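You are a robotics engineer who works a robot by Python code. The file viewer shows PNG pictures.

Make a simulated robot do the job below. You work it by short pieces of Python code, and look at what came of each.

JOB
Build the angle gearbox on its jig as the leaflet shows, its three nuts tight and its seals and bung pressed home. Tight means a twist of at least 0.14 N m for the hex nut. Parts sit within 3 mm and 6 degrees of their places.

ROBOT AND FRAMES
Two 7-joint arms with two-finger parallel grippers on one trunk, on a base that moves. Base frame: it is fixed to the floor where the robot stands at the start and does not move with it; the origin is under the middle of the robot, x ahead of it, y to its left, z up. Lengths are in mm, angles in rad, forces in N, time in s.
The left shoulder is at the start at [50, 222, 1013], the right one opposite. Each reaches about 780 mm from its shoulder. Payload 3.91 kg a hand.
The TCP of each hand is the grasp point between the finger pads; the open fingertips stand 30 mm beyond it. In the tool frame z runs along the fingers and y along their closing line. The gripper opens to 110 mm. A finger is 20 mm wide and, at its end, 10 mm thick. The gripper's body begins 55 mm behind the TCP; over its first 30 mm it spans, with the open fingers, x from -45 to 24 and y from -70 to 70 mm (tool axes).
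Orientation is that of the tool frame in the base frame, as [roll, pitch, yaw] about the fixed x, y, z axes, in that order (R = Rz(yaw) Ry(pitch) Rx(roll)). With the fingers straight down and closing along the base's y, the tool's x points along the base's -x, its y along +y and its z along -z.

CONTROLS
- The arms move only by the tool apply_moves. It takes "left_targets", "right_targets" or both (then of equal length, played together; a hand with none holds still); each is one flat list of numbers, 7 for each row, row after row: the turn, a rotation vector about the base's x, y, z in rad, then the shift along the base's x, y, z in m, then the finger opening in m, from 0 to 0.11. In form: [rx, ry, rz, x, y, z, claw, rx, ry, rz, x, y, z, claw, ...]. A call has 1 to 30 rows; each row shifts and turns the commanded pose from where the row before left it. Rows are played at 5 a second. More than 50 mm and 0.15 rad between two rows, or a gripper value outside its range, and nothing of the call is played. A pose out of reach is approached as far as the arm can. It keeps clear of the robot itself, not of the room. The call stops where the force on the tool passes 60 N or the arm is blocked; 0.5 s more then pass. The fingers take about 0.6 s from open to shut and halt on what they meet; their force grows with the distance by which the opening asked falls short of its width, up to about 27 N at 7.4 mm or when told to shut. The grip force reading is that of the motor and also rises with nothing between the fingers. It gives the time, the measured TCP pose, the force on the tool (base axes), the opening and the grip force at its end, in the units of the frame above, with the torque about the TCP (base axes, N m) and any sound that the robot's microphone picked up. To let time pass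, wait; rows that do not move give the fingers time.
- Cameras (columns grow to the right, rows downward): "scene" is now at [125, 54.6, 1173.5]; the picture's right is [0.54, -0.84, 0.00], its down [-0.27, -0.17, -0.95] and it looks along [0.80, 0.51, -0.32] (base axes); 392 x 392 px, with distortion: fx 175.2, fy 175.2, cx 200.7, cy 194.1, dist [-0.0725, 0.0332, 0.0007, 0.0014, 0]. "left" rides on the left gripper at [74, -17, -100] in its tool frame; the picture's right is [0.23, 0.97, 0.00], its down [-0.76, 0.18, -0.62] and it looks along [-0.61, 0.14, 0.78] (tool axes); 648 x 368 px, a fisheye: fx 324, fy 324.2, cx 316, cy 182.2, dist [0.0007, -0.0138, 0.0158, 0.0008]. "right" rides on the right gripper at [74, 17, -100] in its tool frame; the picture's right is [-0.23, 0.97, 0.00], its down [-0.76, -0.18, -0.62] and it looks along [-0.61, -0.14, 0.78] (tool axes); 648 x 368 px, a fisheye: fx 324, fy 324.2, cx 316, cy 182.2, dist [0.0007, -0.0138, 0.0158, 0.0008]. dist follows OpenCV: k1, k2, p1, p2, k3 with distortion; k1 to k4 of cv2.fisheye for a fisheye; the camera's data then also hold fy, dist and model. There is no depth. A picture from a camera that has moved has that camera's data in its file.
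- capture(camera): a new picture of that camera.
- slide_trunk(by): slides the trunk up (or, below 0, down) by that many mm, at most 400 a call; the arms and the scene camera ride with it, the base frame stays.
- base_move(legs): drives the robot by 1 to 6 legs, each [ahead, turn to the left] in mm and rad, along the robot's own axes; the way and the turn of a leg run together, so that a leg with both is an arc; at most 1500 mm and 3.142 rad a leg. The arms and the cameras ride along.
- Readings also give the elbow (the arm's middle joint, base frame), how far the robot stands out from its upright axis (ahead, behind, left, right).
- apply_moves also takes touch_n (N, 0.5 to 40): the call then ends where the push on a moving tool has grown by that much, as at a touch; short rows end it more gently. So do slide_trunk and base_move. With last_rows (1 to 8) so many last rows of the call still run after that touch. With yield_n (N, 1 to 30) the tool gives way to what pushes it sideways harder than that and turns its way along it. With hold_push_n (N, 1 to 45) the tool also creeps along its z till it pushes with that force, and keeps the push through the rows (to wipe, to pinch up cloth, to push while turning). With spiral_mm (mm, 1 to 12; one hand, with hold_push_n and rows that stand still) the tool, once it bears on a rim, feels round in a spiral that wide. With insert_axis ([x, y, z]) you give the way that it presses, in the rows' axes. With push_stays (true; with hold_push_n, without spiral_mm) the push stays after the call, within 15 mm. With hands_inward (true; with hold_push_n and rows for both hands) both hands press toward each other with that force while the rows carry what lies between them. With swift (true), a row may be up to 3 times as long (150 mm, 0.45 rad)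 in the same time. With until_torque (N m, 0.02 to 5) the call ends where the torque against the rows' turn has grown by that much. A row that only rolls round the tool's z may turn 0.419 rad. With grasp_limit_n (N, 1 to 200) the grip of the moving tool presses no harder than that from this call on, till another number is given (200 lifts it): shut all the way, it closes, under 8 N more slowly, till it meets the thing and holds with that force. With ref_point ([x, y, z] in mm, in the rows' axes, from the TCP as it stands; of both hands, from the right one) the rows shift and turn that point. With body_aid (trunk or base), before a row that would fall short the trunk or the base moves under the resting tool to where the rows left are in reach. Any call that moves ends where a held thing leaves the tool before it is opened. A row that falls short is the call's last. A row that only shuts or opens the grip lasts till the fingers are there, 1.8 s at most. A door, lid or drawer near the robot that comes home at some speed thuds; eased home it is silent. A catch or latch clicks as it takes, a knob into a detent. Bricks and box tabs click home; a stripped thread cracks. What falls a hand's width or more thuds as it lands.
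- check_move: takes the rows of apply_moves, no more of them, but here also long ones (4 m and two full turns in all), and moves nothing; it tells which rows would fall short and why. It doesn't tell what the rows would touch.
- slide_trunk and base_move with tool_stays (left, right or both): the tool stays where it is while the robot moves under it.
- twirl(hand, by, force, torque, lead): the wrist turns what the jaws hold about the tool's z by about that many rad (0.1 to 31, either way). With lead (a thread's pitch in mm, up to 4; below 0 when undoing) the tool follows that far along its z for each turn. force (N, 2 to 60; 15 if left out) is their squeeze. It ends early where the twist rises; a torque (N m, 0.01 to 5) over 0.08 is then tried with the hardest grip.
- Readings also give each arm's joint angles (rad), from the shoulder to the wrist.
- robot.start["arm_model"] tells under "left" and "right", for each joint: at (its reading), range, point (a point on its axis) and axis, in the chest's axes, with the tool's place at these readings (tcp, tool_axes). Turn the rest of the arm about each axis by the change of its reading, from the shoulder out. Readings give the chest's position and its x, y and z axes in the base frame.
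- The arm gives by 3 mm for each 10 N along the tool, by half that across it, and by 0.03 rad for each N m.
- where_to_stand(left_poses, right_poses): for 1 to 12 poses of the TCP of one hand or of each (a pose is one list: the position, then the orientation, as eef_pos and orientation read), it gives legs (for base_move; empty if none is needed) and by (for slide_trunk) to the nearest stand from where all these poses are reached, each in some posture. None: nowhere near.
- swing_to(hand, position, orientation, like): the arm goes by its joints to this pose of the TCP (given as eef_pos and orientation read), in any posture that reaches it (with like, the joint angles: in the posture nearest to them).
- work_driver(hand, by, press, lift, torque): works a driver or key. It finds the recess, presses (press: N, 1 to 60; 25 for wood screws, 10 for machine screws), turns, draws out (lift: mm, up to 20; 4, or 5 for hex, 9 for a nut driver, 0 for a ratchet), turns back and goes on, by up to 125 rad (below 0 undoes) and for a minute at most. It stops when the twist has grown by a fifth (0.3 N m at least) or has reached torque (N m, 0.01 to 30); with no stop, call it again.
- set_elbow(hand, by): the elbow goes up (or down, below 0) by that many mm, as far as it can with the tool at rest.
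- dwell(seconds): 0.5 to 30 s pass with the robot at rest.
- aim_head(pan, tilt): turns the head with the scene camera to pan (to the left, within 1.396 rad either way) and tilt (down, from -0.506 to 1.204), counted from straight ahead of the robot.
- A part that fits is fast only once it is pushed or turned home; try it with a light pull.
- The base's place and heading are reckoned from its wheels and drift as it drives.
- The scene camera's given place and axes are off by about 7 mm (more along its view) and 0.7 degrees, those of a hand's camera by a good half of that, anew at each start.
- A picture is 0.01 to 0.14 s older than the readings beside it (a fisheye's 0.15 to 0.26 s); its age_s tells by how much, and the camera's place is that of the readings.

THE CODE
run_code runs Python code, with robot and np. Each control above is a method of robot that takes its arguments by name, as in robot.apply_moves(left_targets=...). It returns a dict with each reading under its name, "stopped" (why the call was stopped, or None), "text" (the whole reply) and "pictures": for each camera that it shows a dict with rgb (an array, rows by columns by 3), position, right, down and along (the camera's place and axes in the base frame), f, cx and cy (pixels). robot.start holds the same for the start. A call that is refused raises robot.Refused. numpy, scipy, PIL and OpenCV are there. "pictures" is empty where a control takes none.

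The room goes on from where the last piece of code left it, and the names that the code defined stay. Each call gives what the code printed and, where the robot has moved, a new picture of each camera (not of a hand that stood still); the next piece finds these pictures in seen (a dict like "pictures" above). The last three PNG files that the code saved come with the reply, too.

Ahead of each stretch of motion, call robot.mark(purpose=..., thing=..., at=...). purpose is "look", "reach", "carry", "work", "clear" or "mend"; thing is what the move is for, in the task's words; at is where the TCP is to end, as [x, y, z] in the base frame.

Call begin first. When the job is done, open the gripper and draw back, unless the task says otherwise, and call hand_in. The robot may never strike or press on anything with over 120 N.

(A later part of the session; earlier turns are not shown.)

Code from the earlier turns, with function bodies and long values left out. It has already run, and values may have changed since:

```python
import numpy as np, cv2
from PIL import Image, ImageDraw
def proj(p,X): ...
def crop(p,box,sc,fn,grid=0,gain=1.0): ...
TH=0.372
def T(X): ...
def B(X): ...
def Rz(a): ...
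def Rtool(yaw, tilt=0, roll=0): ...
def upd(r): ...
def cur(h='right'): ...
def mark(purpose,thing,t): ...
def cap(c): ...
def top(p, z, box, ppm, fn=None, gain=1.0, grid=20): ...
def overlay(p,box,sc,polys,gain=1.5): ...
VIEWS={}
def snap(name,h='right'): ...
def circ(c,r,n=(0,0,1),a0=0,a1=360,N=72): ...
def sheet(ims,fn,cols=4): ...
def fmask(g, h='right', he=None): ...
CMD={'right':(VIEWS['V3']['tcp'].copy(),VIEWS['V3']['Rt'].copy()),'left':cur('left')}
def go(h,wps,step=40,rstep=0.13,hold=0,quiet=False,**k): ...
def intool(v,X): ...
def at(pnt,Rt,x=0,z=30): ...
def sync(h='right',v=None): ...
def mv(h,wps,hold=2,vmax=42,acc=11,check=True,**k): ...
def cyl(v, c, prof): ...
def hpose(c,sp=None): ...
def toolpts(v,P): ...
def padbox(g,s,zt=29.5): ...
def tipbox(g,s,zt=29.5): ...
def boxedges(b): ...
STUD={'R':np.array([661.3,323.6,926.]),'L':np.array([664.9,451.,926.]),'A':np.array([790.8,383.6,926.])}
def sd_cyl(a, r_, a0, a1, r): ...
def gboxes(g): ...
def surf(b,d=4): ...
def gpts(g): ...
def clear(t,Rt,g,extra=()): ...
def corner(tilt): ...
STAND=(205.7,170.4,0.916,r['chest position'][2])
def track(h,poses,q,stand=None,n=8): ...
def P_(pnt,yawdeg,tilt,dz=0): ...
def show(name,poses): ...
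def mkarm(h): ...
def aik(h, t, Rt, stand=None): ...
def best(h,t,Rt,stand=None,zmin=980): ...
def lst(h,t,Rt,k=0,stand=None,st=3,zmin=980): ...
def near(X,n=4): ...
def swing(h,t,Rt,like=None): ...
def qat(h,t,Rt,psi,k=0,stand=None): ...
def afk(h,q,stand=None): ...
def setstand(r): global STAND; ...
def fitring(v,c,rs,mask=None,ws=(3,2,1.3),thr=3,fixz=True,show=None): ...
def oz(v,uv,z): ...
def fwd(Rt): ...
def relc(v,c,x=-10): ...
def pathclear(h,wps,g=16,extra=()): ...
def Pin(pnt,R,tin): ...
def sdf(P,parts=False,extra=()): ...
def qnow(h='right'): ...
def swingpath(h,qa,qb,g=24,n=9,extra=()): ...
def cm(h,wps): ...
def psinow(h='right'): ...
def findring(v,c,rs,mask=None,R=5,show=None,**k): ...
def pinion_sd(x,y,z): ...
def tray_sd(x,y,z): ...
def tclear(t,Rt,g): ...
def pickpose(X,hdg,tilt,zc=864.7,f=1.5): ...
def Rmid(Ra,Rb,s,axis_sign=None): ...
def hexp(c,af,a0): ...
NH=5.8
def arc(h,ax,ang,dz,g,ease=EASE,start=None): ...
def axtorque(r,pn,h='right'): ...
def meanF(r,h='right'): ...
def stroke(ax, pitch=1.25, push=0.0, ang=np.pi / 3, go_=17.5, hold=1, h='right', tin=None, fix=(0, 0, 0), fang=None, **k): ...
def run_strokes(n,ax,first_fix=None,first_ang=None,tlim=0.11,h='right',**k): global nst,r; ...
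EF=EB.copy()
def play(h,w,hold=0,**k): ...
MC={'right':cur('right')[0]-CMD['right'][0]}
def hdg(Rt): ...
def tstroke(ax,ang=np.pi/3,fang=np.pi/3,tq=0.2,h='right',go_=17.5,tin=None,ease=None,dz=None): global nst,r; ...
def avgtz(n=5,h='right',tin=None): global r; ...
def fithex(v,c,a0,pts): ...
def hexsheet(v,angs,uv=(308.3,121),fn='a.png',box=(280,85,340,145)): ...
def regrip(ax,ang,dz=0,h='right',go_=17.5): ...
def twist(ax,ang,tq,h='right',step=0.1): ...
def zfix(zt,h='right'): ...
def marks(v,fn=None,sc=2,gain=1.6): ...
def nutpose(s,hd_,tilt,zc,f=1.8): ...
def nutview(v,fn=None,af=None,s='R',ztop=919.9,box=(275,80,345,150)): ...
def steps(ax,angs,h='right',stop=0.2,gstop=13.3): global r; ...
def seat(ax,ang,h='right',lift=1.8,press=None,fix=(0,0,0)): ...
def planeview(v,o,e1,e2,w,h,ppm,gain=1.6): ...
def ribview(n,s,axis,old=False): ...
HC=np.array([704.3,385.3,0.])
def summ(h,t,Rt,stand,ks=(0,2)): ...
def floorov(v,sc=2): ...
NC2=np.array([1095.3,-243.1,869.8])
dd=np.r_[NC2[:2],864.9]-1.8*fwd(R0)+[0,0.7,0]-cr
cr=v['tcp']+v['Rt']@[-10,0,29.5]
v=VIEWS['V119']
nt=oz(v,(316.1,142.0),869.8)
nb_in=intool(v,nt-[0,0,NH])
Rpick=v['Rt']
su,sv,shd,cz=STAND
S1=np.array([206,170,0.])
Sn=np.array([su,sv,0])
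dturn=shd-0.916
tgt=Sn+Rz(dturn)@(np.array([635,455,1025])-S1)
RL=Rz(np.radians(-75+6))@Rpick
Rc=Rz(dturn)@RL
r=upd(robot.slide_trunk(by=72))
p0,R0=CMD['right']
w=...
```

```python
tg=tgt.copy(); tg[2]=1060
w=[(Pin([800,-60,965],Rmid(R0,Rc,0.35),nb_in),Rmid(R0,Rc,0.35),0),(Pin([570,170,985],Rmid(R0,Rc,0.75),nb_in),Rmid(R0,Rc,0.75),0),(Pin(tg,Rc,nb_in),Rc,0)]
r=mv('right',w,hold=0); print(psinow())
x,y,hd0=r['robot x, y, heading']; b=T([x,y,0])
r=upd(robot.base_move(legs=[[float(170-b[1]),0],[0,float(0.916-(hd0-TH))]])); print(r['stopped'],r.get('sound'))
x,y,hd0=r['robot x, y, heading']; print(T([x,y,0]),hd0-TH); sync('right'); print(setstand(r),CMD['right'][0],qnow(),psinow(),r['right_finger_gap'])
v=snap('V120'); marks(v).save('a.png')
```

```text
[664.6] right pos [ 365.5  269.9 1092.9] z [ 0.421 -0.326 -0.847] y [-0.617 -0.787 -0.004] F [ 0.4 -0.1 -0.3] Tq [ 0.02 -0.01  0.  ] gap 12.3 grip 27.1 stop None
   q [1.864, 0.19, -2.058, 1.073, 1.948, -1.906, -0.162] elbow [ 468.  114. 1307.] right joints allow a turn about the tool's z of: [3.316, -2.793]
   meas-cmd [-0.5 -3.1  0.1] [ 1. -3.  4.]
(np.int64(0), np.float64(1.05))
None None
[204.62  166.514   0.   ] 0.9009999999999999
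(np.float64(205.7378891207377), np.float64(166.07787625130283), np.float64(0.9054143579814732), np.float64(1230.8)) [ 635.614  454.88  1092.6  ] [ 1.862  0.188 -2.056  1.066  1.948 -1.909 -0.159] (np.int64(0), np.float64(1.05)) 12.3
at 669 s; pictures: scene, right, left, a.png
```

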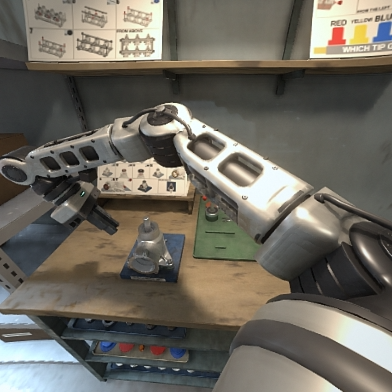

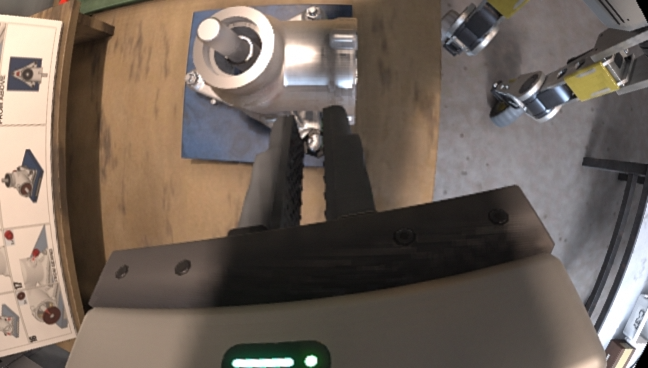

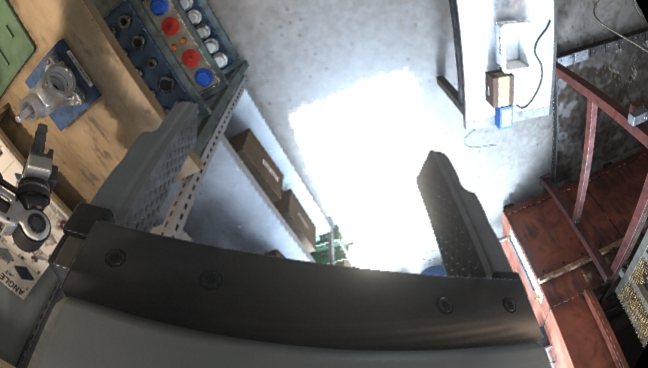

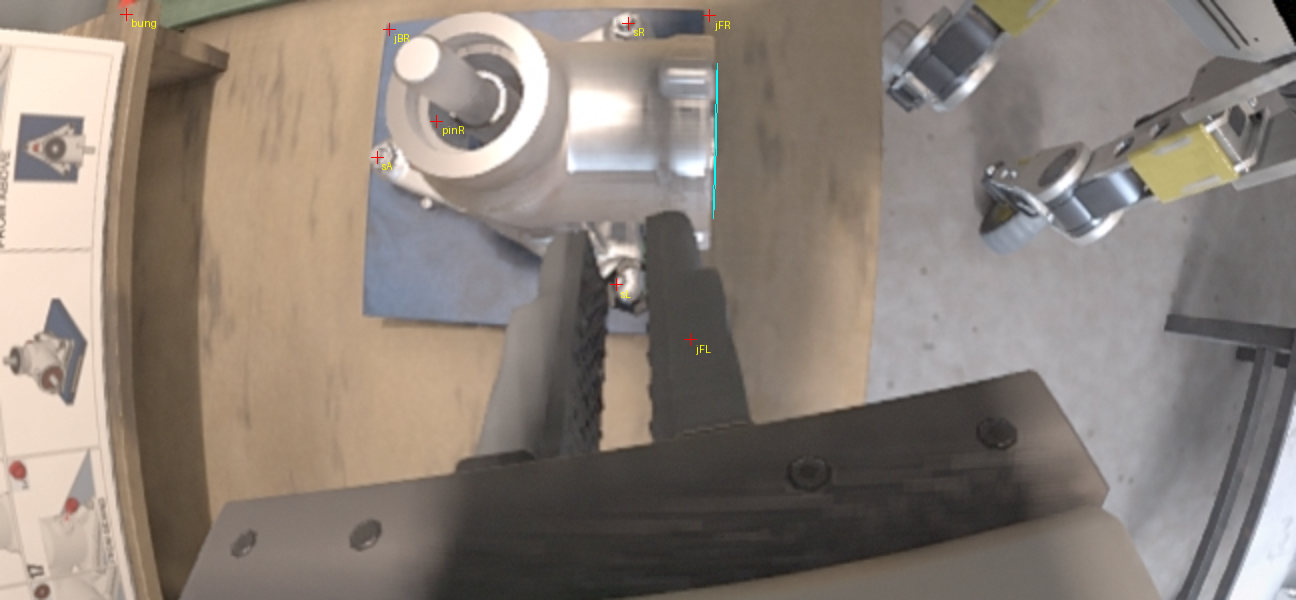

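```python
v=VIEWS['V120']; sh=[]
cN=findring(v,np.array([704.3,383.5,1018.]),[(30.6,0,(0,360),0),(22.6,0,(0,360),0)],mask=fmask(13),R=5,show=sh); ctop=findring(v,np.r_[cN[:2],1056],[(7.8,0,(0,360),0)],R=4,show=sh); sheet(sh,'b.png',2)
dl=np.r_[(cN-HC)[:2],0]; print(dl)
HC=HC+dl
for k in STUD: STUD[k]=STUD[k]+dl
SL=STUD['L']; p0,R0=CMD['right']; RL=Rz(np.radians(-84-hdg(R0)))@R0
w=[(Pin(SL+[-8,20,70],RL,nb_in),RL,0),(Pin(SL+[0,12,35],RL,nb_in),RL,0),(Pin(SL+[0,2,18],RL,nb_in),RL,0,8),(Pin(SL+[0,0,8],RL,nb_in),RL,0,6)]
pathclear('right',w,13)
r=mv('right',w,hold=3,vmax=30,acc=8)
v=snap('V121'); nb=v['tcp']+v['Rt']@nb_in; print(nb,SL-nb)
overlay(v,(285,110,350,175),13,cyl(v,np.r_[nb[:2],0],[(3.1,926,926)])+[(proj(v,B(hexp(nb+[0,0,NH],13,hdg(v['Rt'])))),'yellow'),(proj(v,B(circ(nb+[0,0,NH],4))),'yellow')],1.0).save('a.png')
```

```text
ring [ 705.35  382.49 1018.  ] dr [-0.05 -0.28] [44, 40] res 0.15
  ring [ 704.62  382.6  1056.  ] dr [-0.63] [20] res 0.07
[ 1.047 -2.813  0.   ]
clear [(44.0, 'body', 'f2'), (22.2, 'port', 'f1'), (8.6, 'port', 'f1'), (6.8, 'port', 'f1')]
[671.8] right pos [661.7 455.5 967. ] z [ 0.055 -0.527 -0.848] y [-0.995 -0.096 -0.005] F [ 0.9 -0.4  0.5] Tq [-0.04 -0.01  0.01] gap 12.3 grip 26.9 stop None
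   q [1.6, 0.136, -2.15, 0.822, 1.913, -1.733, -0.159] elbow [ 614.  288. 1227.] right_mean force: [0.04, -0.43, 0.35] | right joints allow a turn about the tool's z of: [3.142, -2.793]
   meas-cmd [-1.3  0.4  0.2] [6. 2. 1.]
[663.043 445.503 933.581] [ 1.004  0.284 -7.581]
at 672 s; pictures: scene, right, b.png, a.png
```

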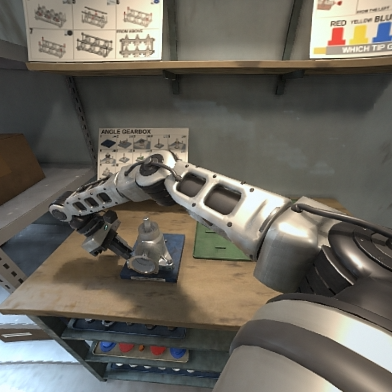

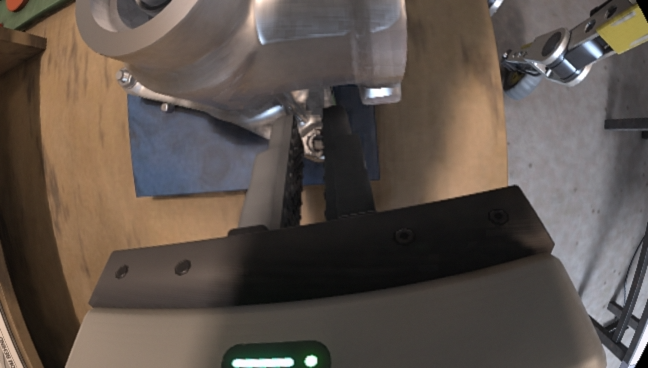

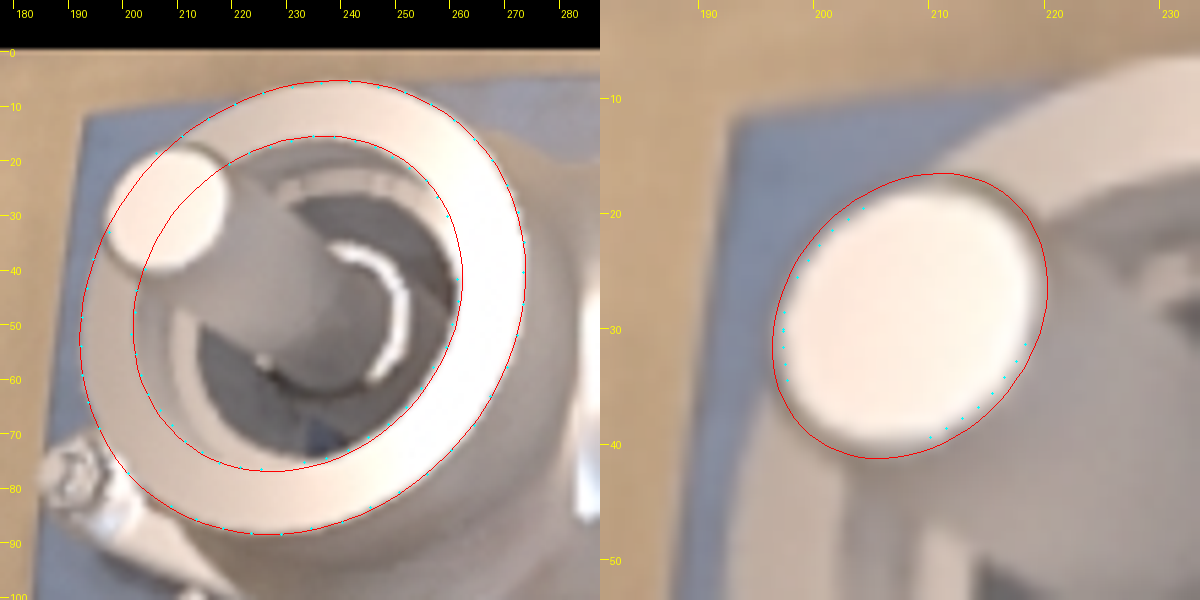

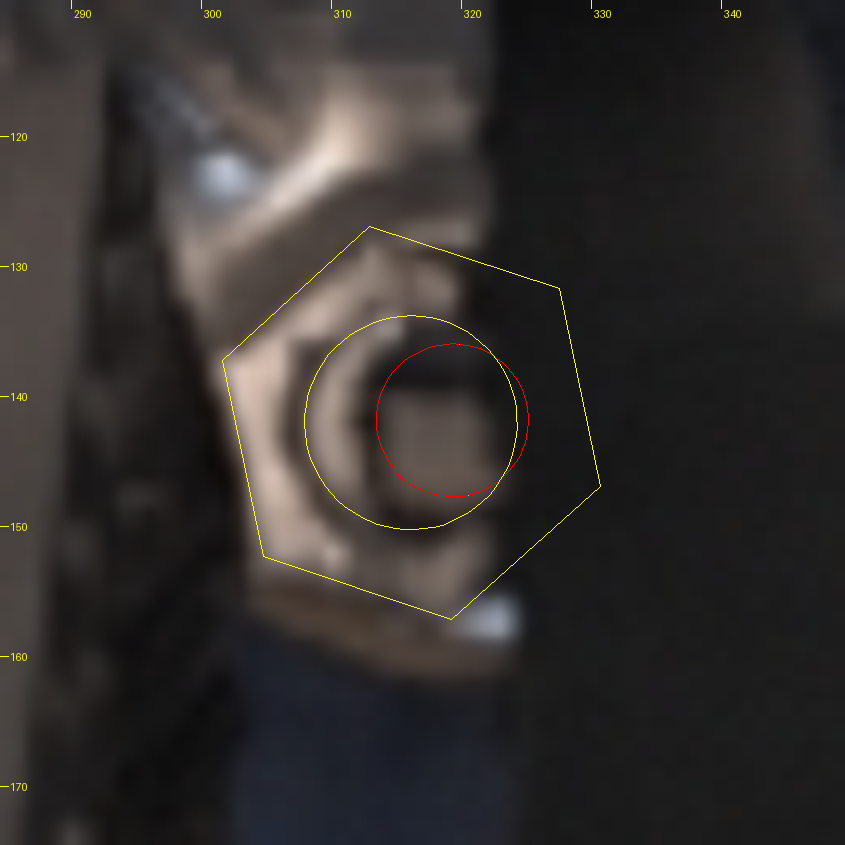

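```python
ims=[]
for n,c in[('V64',(664.5,451.1)),('V66',(664.5,451.1)),('V67',(664.5,451.1)),('V120',tuple(SL[:2])),('V121',tuple(SL[:2])),('V56',(661.1,323.4)),('V55',(790.6,384.4)),('V120',tuple(STUD['A'][:2]))]:
    v=VIEWS[n]; im=top(v,913.5,(c[0]-16,c[0]+16,c[1]-16,c[1]+16),13,None,0.8 if n in('V64','V66','V67','V55') else 1.3,0); d=ImageDraw.Draw(im); d.text((5,5),n,fill='cyan'); d.ellipse([8*13,8*13,24*13,24*13],outline='red'); ims.append(im)
sheet(ims,'a.png',4)
ls=[cap('left') for i in range(8)]; l=dict(ls[0]); l['rgb']=np.mean([x['rgb'] for x in ls],0).astype(np.uint8); c=proj(l,B([SL]))[0].astype(int); crop(l,(c[0]-30,c[1]-30,c[0]+30,c[1]+30),12,'b.png',10,1.2)
```

```text
at 672 s; pictures: a.png, b.png
```

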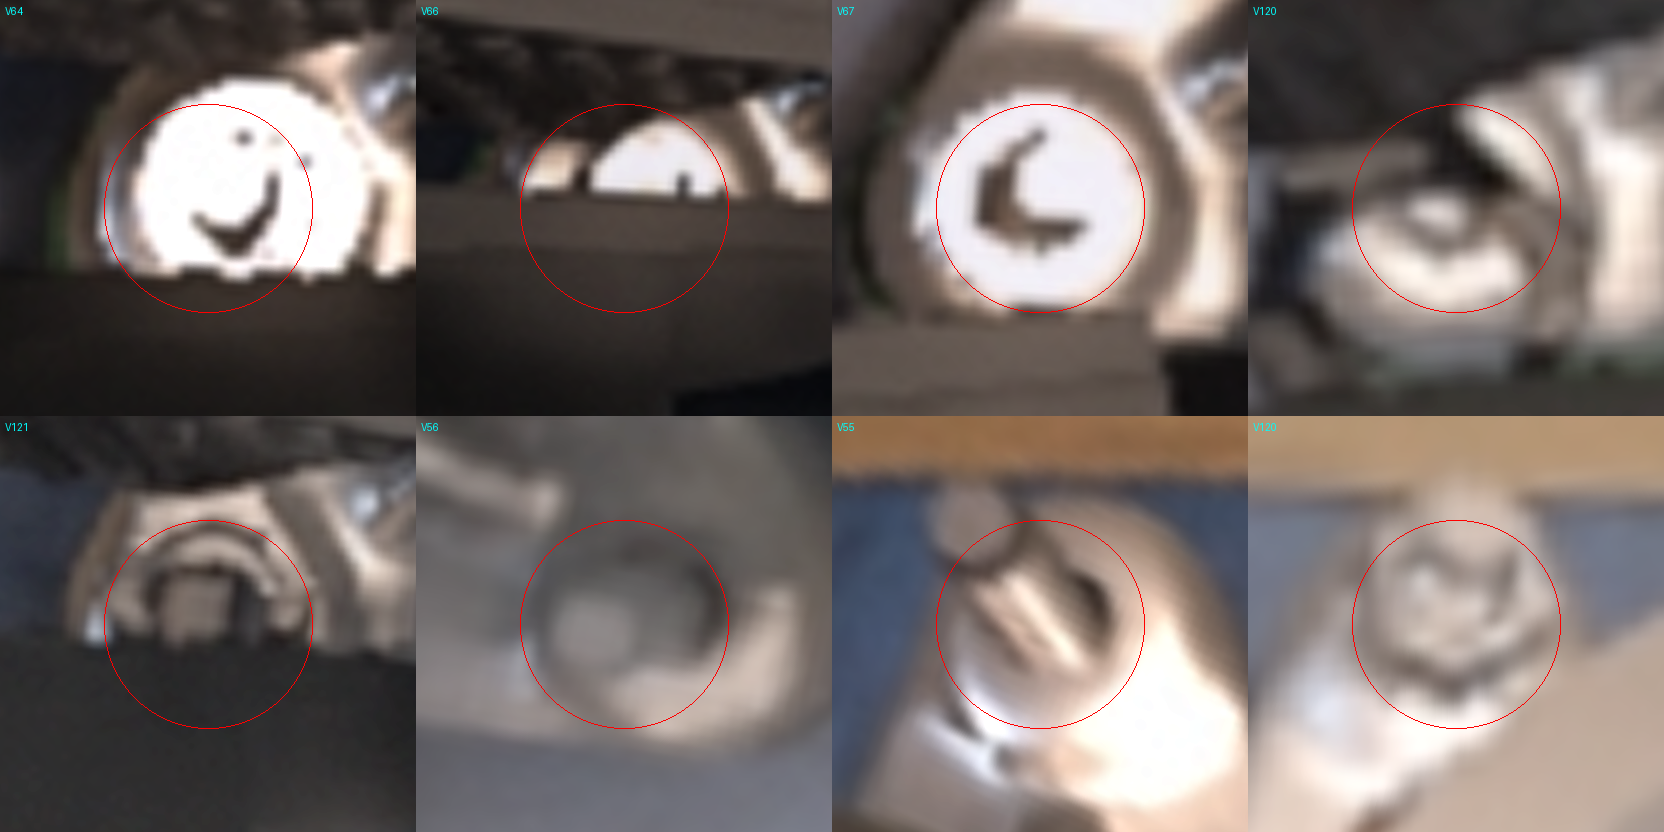

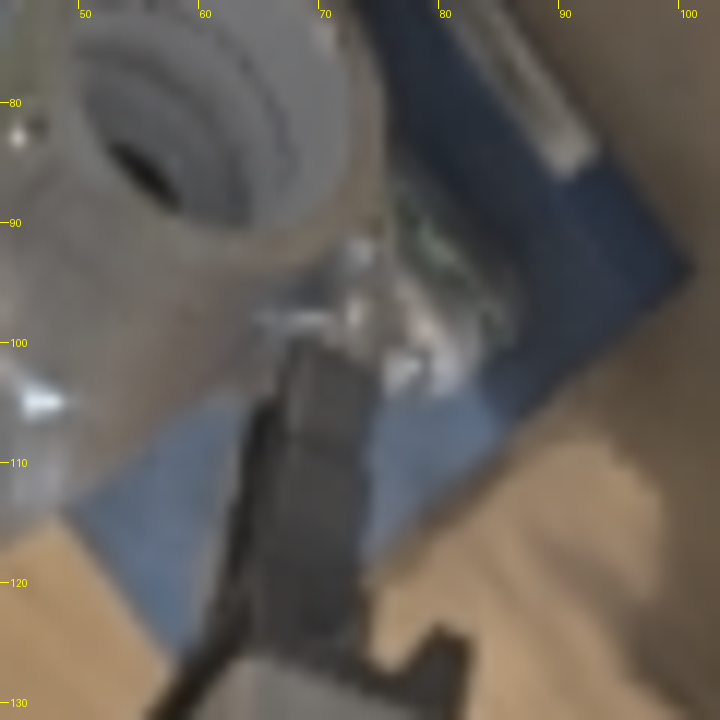

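```python
pH,RHv=CMD['right']; stv=oz(VIEWS['V121'],(319.7,142.7),926); dxy=np.r_[(stv-nb)[:2],0]; print(stv,dxy)
w=[(pH+[-8,22,8],None,0),(pH+[-110,35,-5],None,0)]
pathclear('right',w,13); mark('look','washer',w[-1][0])
r=mv('right',w,hold=3,vmax=30,acc=9)
v=snap('V122'); c=proj(v,B([SL-[0,0,10]]))[0].astype(int); crop(v,(c[0]-35,c[1]-35,c[0]+35,c[1]+35),11,'a.png',10,1.3)
```

```text
[662.859 445.982 926.   ] [-0.184  0.479  0.   ]
clear [(8.7, 'port', 'f1'), (29.8, 'port', 'f1')]
[673.9] right pos [551.6 489.4 961.5] z [ 0.055 -0.527 -0.848] y [-0.995 -0.096 -0.005] F [ 1.3 -0.2  0. ] Tq [-0.03 -0.01 -0.02] gap 12.3 grip 27.1 stop None
   q [1.564, -0.035, -2.047, 0.867, 1.93, -1.765, 0.084] elbow [ 571.  319. 1220.] right_mean force: [-0.39, -0.23, 0.08] | right joints allow a turn about the tool's z of: [2.967, -2.967]
   meas-cmd [-1.4 -0.8 -0.3] [6. 2. 1.]
at 674 s; pictures: scene, right, a.png
```

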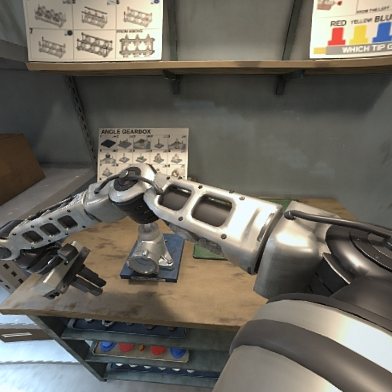

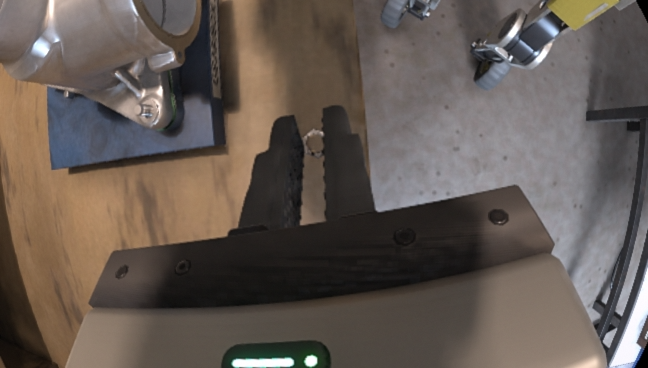

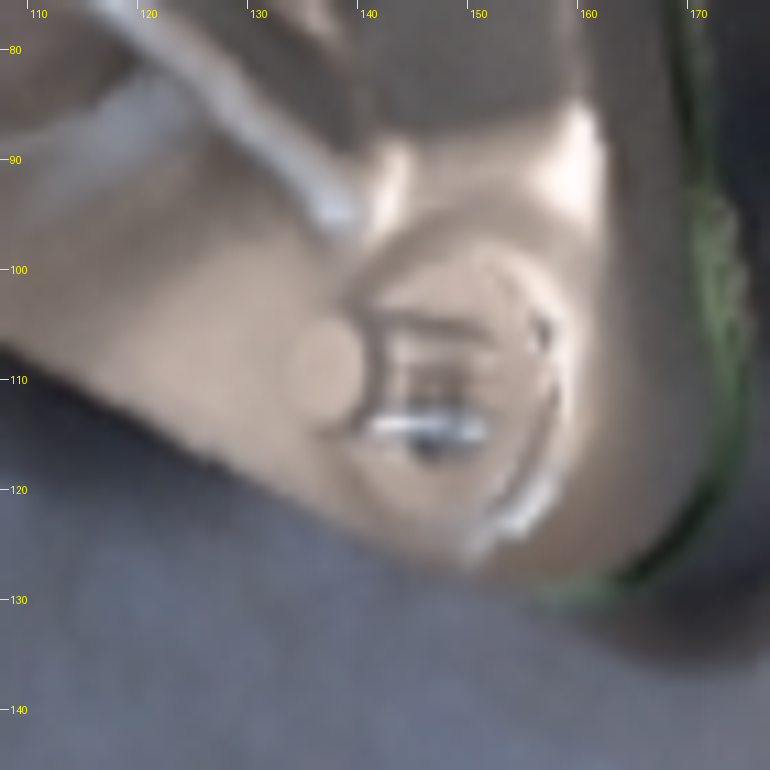

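```python
cn=pH+RHv@nb_in+dxy; RS=Rz(np.radians(14))@RHv
w=[(Pin(cn+[-20,24,10],RS,nb_in),RS,0),(Pin(cn+[-2,6,5],RS,nb_in),RS,0,10),(Pin(cn+[0,0,-3],RS,nb_in),RS,0,5)]
pathclear('right',w,13); mark('carry','nut',w[-1][0]+[0,0,-12])
r=mv('right',w,hold=3,vmax=30,acc=9)
v=snap('V123'); nb=v['tcp']+v['Rt']@nb_in; print(nb,hdg(v['Rt']))
overlay(v,(290,115,345,170),14,cyl(v,np.r_[nb[:2],0],[(3.1,926,926)])+[(proj(v,B(hexp(nb+[0,0,NH],13,hdg(v['Rt'])))),'yellow'),(proj(v,B(circ(nb+[0,0,NH],4))),'yellow')],1.2).save('a.png')
```

```text
clear [(28.1, 'port', 'f1'), (9.8, 'port', 'f1'), (4.6, 'port', 'f1')]
[676.6] right pos [659.7 454.2 965.2] z [ 0.177 -0.499 -0.848] y [-0.945 -0.326 -0.006] F [ 0.  -1.   0.1] Tq [-0.03 -0.02 -0.05] gap 12.3 grip 27.2 stop None
   q [1.618, 0.161, -2.131, 0.962, 1.791, -1.693, -0.265] elbow [ 621.  280. 1236.] right_mean force: [-0.16, -0.3, -0.15] | right joints allow a turn about the tool's z of: [3.316, -2.618]
   meas-cmd [-0.9 -0.9  1.4] [ 5.  3. -7.]
[662.863 445.477 931.664] -70.30886195534156
at 677 s; pictures: scene, right, a.png
```

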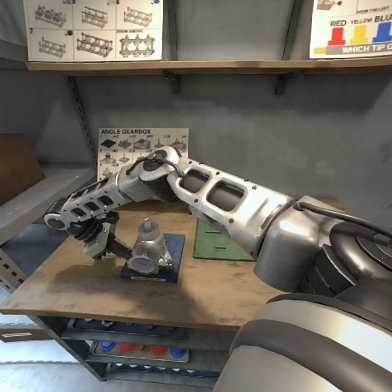

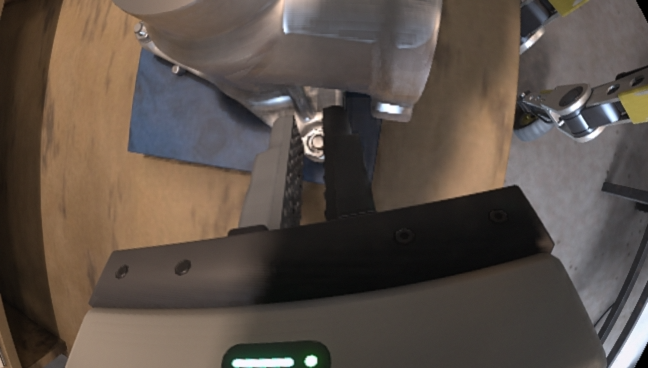

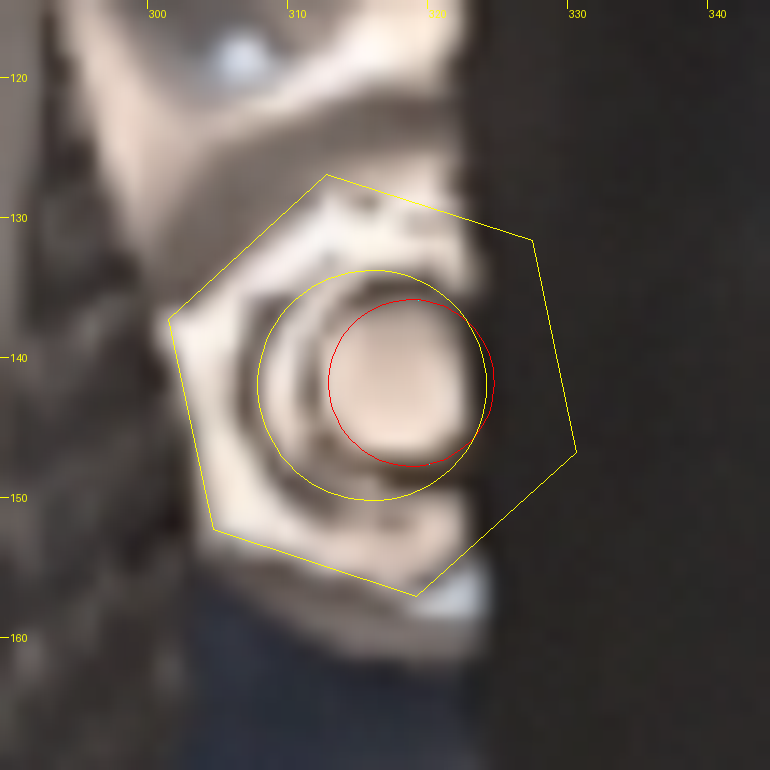

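```python
p0,R0=CMD['right']; s_=0.15*fwd(R0)
mark('work','nut',p0+[0,0,-13])
r=go('right',[(p0+s_+[0,0,-16],None,0)],step=2,touch_n=3.5)
v=snap('V124'); nb=v['tcp']+v['Rt']@nb_in; print(nb,v['tcp']+v['Rt']@[-10,0,29.5])
if r['stopped'] and nb[2]<921:
    CMD['right']=(v['tcp'].copy(),R0); MC['right']=np.zeros(3); STUD['L']=np.r_[nb[:2],926.]
    p0=v['tcp']; ax=p0+R0@nb_in
    r=play('right',[(p0+[0,0,-1.0],R0,0)]+arc('right',ax,-np.radians(51),-0.3,0,EF,start=(p0+[0,0,-1.0],R0)),hold=2)
    t,Rt=cur('right'); print(axtorque(r,t+Rt@nb_in),meanF(r),t-CMD['right'][0],hdg(Rt),r['stopped'],r['right_finger_gap'],qnow())
    v=snap('V125'); nb=v['tcp']+v['Rt']@nb_in; print(nb)
overlay(v,(290,115,345,170),14,[(proj(v,B(hexp(nb+[0,0,NH],13,hdg(v['Rt'])))),'yellow')],1.2).save('a.png')
```

```text
[678.9] right pos [659.8 453.2 950.4] z [ 0.181 -0.499 -0.848] y [-0.945 -0.327 -0.01 ] F [ 1.3 -1.3  0.8] Tq [ 0.01 -0.01 -0.01] gap 12.3 grip 27.2 stop stopped in row 9 (right hand): the force on the tool changed by as much as was asked; the commanded pose now lies on the row's line, as far along as the tool got
   q [1.59, 0.154, -2.133, 0.944, 1.775, -1.676, -0.265] elbow [ 618.  283. 1226.] right joints allow a turn about the tool's z of: [3.316, -2.618] | stopped in row 9 (right hand): the force on the tool changed by as much as was asked; the commanded pose now lies on the row's line, as far along as the tool got
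   meas-cmd [0. 0. 0.] [0. 0. 0.]
[663.305 444.979 917.413] [662.68  446.985 919.913]
(array([ 1.579, -4.481,  1.9  ]), np.float64(-0.014635063583467504)) [ 1.093 -4.516  2.49 ] [-1.477 -0.413  0.781] -120.68272647571675 None 12.3 [ 1.45   0.136 -1.953  0.487  1.983 -1.838  0.215]
[662.479 445.073 917.561]
at 681 s; pictures: scene, right, a.png
```

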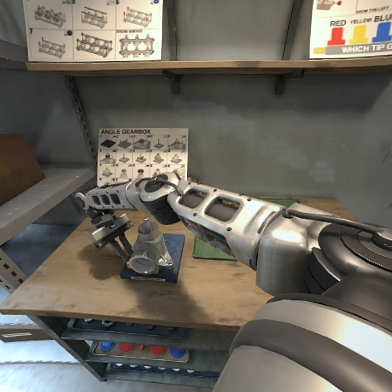

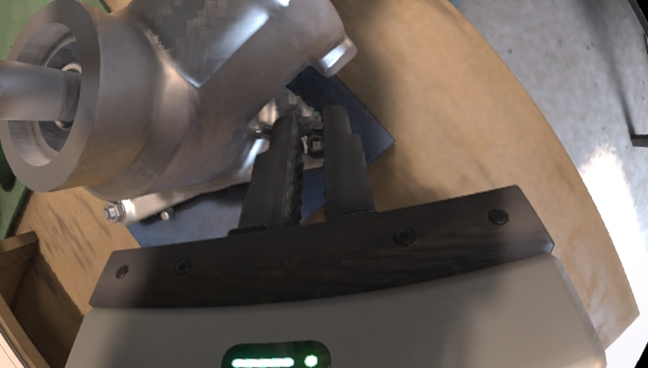

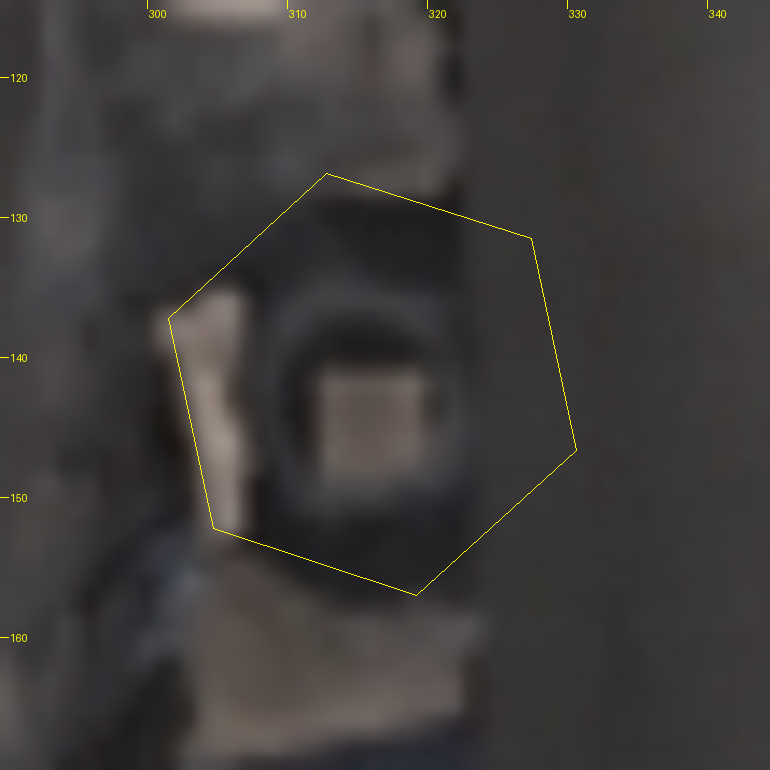

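```python
p0,R0=CMD['right']; h0=hdg(R0); tl0=np.arccos(-R0[2,2]); c0=p0+R0@[-10,0,29.5]
ax=ax+np.array([-0.3,-0.4,0]); zc1=c0[2]-1.2
def npose(ax,hd_,tilt,zc,f): 
    Rt=Rtool(np.radians(hd_+(180 if tilt<0 else 0)),tilt); return at(np.r_[ax[:2],zc]-f*fwd(Rt),Rt,*corner(tilt)),Rt
w=[(p0,R0,17.5)]
for e in np.linspace(0,1,10)[1:]: w.append((*npose(ax,h0+60*e,-(tl0+(0.42-tl0)*e),c0[2]+(zc1-c0[2])*e,2.0+0.3*e),17.5))
print(w[1][0]-p0)
w+=[w[-1],(*w[-1][:2],0)]; s=w[-1][:2]
w+=arc('right',ax,-np.pi/3,-0.7,0,EF,start=s)
r=play('right',w,hold=1); t,Rt=cur('right'); nb_in=CMD['right'][1].T@(np.r_[ax[:2],CMD['right'][0][2]-31]-CMD['right'][0]); print(axtorque(r,t+Rt@nb_in),r['right_finger_gap'],t+Rt@[-10,0,29.5],hdg(Rt))
nst=2; ZREF=(t[2]-((t+Rt@[-10,0,29.5])[2]-917.9))+2*1.25/6-0.4; print(ZREF)
run_strokes(9,ax)
v=snap('V126'); print(v['tcp']+v['Rt']@[-10,0,29.5],r['chest position'])
nutview(v,box=(285,110,350,175),ztop=921.5).save('a.png')
```

```text
[-1.479 -0.417 -0.02 ]
(array([3.367, 1.477, 2.2  ]), np.float64(0.029189419222214522)) 12.4 [663.942 447.622 918.078] -121.26862173363779
948.9389447568332
[691.7] m-c [0.3 1.1 1.6] F [ 2.4  2.7 -0.5] tz -0.003 gap 12.4 grip 26.7 dyaw -7  
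[696.7] m-c [0.2 0.9 2.4] F [ 2.   1.3 -0.7] tz -0.005 gap 12.4 grip 26.9 dyaw -8  
[701.4] m-c [0.2 0.5 1.4] F [2.8 0.3 0.1] tz -0.011 gap 12.4 grip 26.7 dyaw -3  
[706.4] m-c [0.5 0.9 1.4] F [ 3.3 -0.   0.6] tz -0.024 gap 12.4 grip 27.7 dyaw -10  
[711.3] m-c [0.3 0.7 1.4] F [ 2.7  0.8 -0.3] tz 0.021 gap 12.4 grip 27.1 dyaw -8  
[716.1] m-c [0.2 0.7 1.6] F [ 1.7 -2.2  0.8] tz 0.036 gap 12.4 grip 26.8 dyaw -2  
[721.0] m-c [1.2 2.3 0.9] F [1.6 1.2 0.5] tz 0.006 gap 12.4 grip 27.1 dyaw -3  
[725.6] m-c [0.  1.4 2.4] F [ 2.9  1.3 -0.5] tz 0.011 gap 12.4 grip 26.6 dyaw -3  
[730.6] m-c [1.  2.  0.8] F [ 3.1  0.4 -0.5] tz 0.058 gap 12.4 grip 26.8 dyaw -2  
[664.457 448.859 914.002] [131.0, 229.1, 1235.4]
at 731 s; pictures: scene, right, a.png
```

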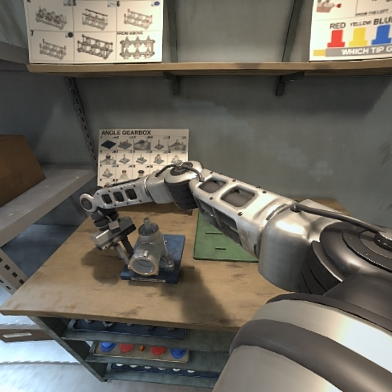

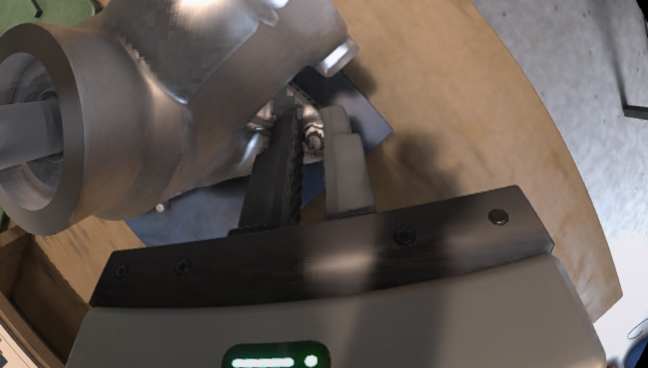

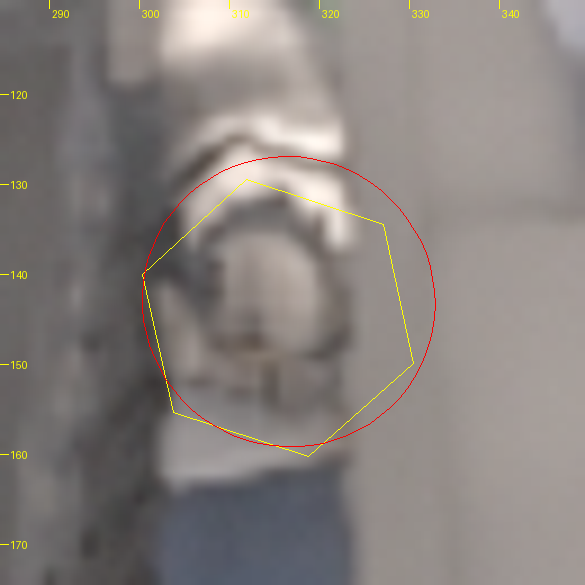

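```python
t,Rt=cur('right'); print(t,t+Rt@[-10,0,29.5],v['tcp'],ZREF-nst*1.25/6)
zhold=0.5*(v['tcp'][2]+t[2])+0.5
for i in range(9):
    ez=zhold-cur('right')[0][2]; fx=np.array([0,0,np.clip(0.5*ez,-1,1)])+(0.9*fwd(CMD['right'][1]) if i==0 else 0)
    r,tz=stroke(ax,push=0,hold=2 if i==8 else 1,fix=fx); nst+=1
    if r['stopped'] or tz>0.11 or r['right_finger_gap']>13.3: break
v=snap('V127'); print(v['tcp']+v['Rt']@[-10,0,29.5],nst)
nutview(v,box=(285,110,350,175),ztop=919.5).save('a.png')
```

```text
[666.697 450.911 945.6  ] [665.288 448.485 914.578] [665.865 451.295 945.024] 946.6472780901665
[735.4] m-c [2.1 2.2 3. ] F [3.9 0.9 1. ] tz 0.026 gap 12.4 grip 27.2 dyaw -4  
[740.5] m-c [-1.6  1.8  2.5] F [ 2.  -1.8  0. ] tz 0.026 gap 12.4 grip 26.8 dyaw -6  
[745.4] m-c [-1.4  2.   3.2] F [ 2.7 -1.1  0.3] tz -0.015 gap 12.4 grip 26.6 dyaw -3  
[750.4] m-c [-0.5  1.8  3.8] F [ 0.1 -3.8  4.1] tz 0.009 gap 12.4 grip 26.7 dyaw -4  
[755.8] m-c [-0.1  2.4  5.2] F [-0.3 -1.2  0.9] tz 0.008 gap 12.4 grip 27.2 dyaw -6  
[760.7] m-c [0.2 3.3 4.2] F [-0.9 -2.3 -0.3] tz 0.028 gap 12.4 grip 27.7 dyaw -5  
[765.5] m-c [1.5 2.  5. ] F [1.9 1.2 1. ] tz 0.015 gap 12.4 grip 26.9 dyaw -6  
[770.4] m-c [0.4 1.6 5.1] F [-0.7 -2.4 -0.3] tz 0.036 gap 12.3 grip 27.1 dyaw -1  
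[775.3] m-c [0.5 1.8 5.1] F [-0.9 -2.1  0.5] tz -0.022 gap 12.4 grip 26.7 dyaw -8  
[664.686 446.654 914.289] 20
at 775 s; pictures: scene, a.png
```

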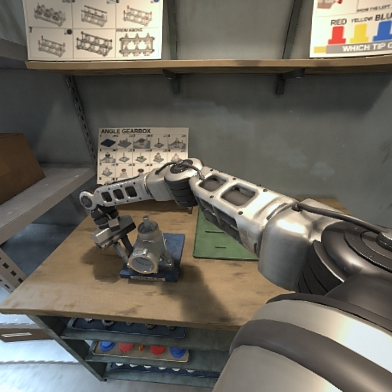

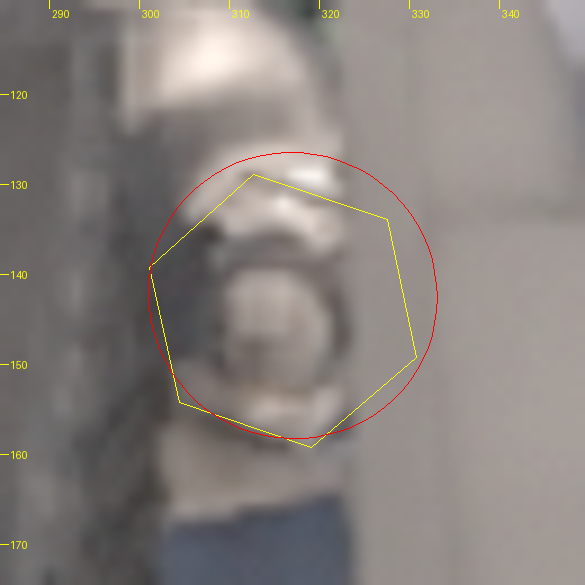

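```python
import inspect
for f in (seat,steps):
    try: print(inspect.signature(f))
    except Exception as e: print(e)
print(ax,nst,nb_in)
mark('work','left hex nut',np.array([663,445,930.]))
r=seat(ax,np.pi/3,lift=0.5,press=2.0)
r=steps(ax,[20,20,20]); nst+=1
```

```text
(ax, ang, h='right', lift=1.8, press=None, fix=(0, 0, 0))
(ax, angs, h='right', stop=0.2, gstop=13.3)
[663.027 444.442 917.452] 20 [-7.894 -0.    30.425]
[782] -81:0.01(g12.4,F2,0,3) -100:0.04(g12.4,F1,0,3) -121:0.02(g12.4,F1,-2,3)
at 782 s; pictures: scene
```

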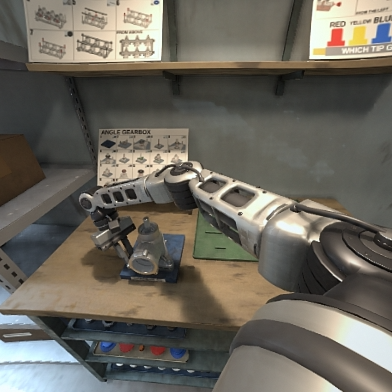

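```python
r=seat(ax,np.pi/3,lift=1.8,press=1.8)
r=steps(ax,[20,20,20]); nst+=1
```

```text
[789] -81:0.01(g12.4,F1,-1,4) -101:0.07(g12.4,F2,-1,3) -121:0.06(g12.4,F1,-3,4)
at 789 s; pictures: scene
```

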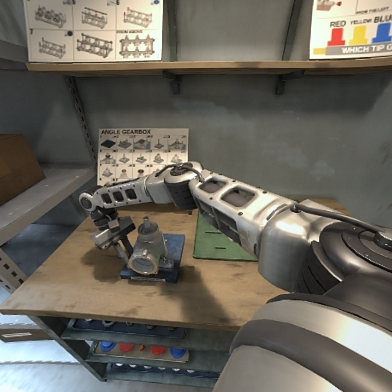

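```python
r=seat(ax,np.pi/3,lift=1.8,press=1.8)
r=steps(ax,[15,15,15,15]); nst+=1
```

```text
[797] -76:0.07(g12.4,F1,0,2) -91:0.12(g12.4,F1,0,3) -106:0.08(g12.4,F4,-0,4) -121:0.07(g12.4,F2,1,3)
at 797 s; pictures: scene
```

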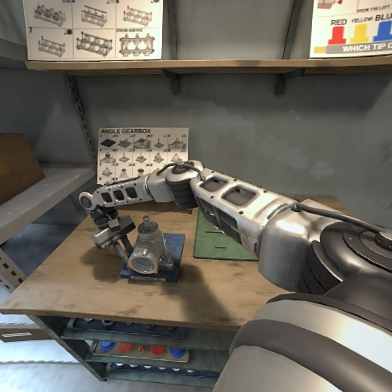

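```python
r=seat(ax,np.pi/3,lift=1.8,press=1.8)
r=steps(ax,[12,8,8,8,8,8,8],stop=0.3,gstop=13.5); nst+=1
```

```text
[804] -73:0.08(g12.4,F0,0,3) -81:0.13(g12.4,F0,-0,2) -89:0.24(g12.0,F-0,-0,2) -97:0.23(g12.7,F-1,1,3) -105:0.13(g13.5,F-0,2,3) -113:0.13(g14.0,F1,1,3)
at 804 s; pictures: scene, right
```

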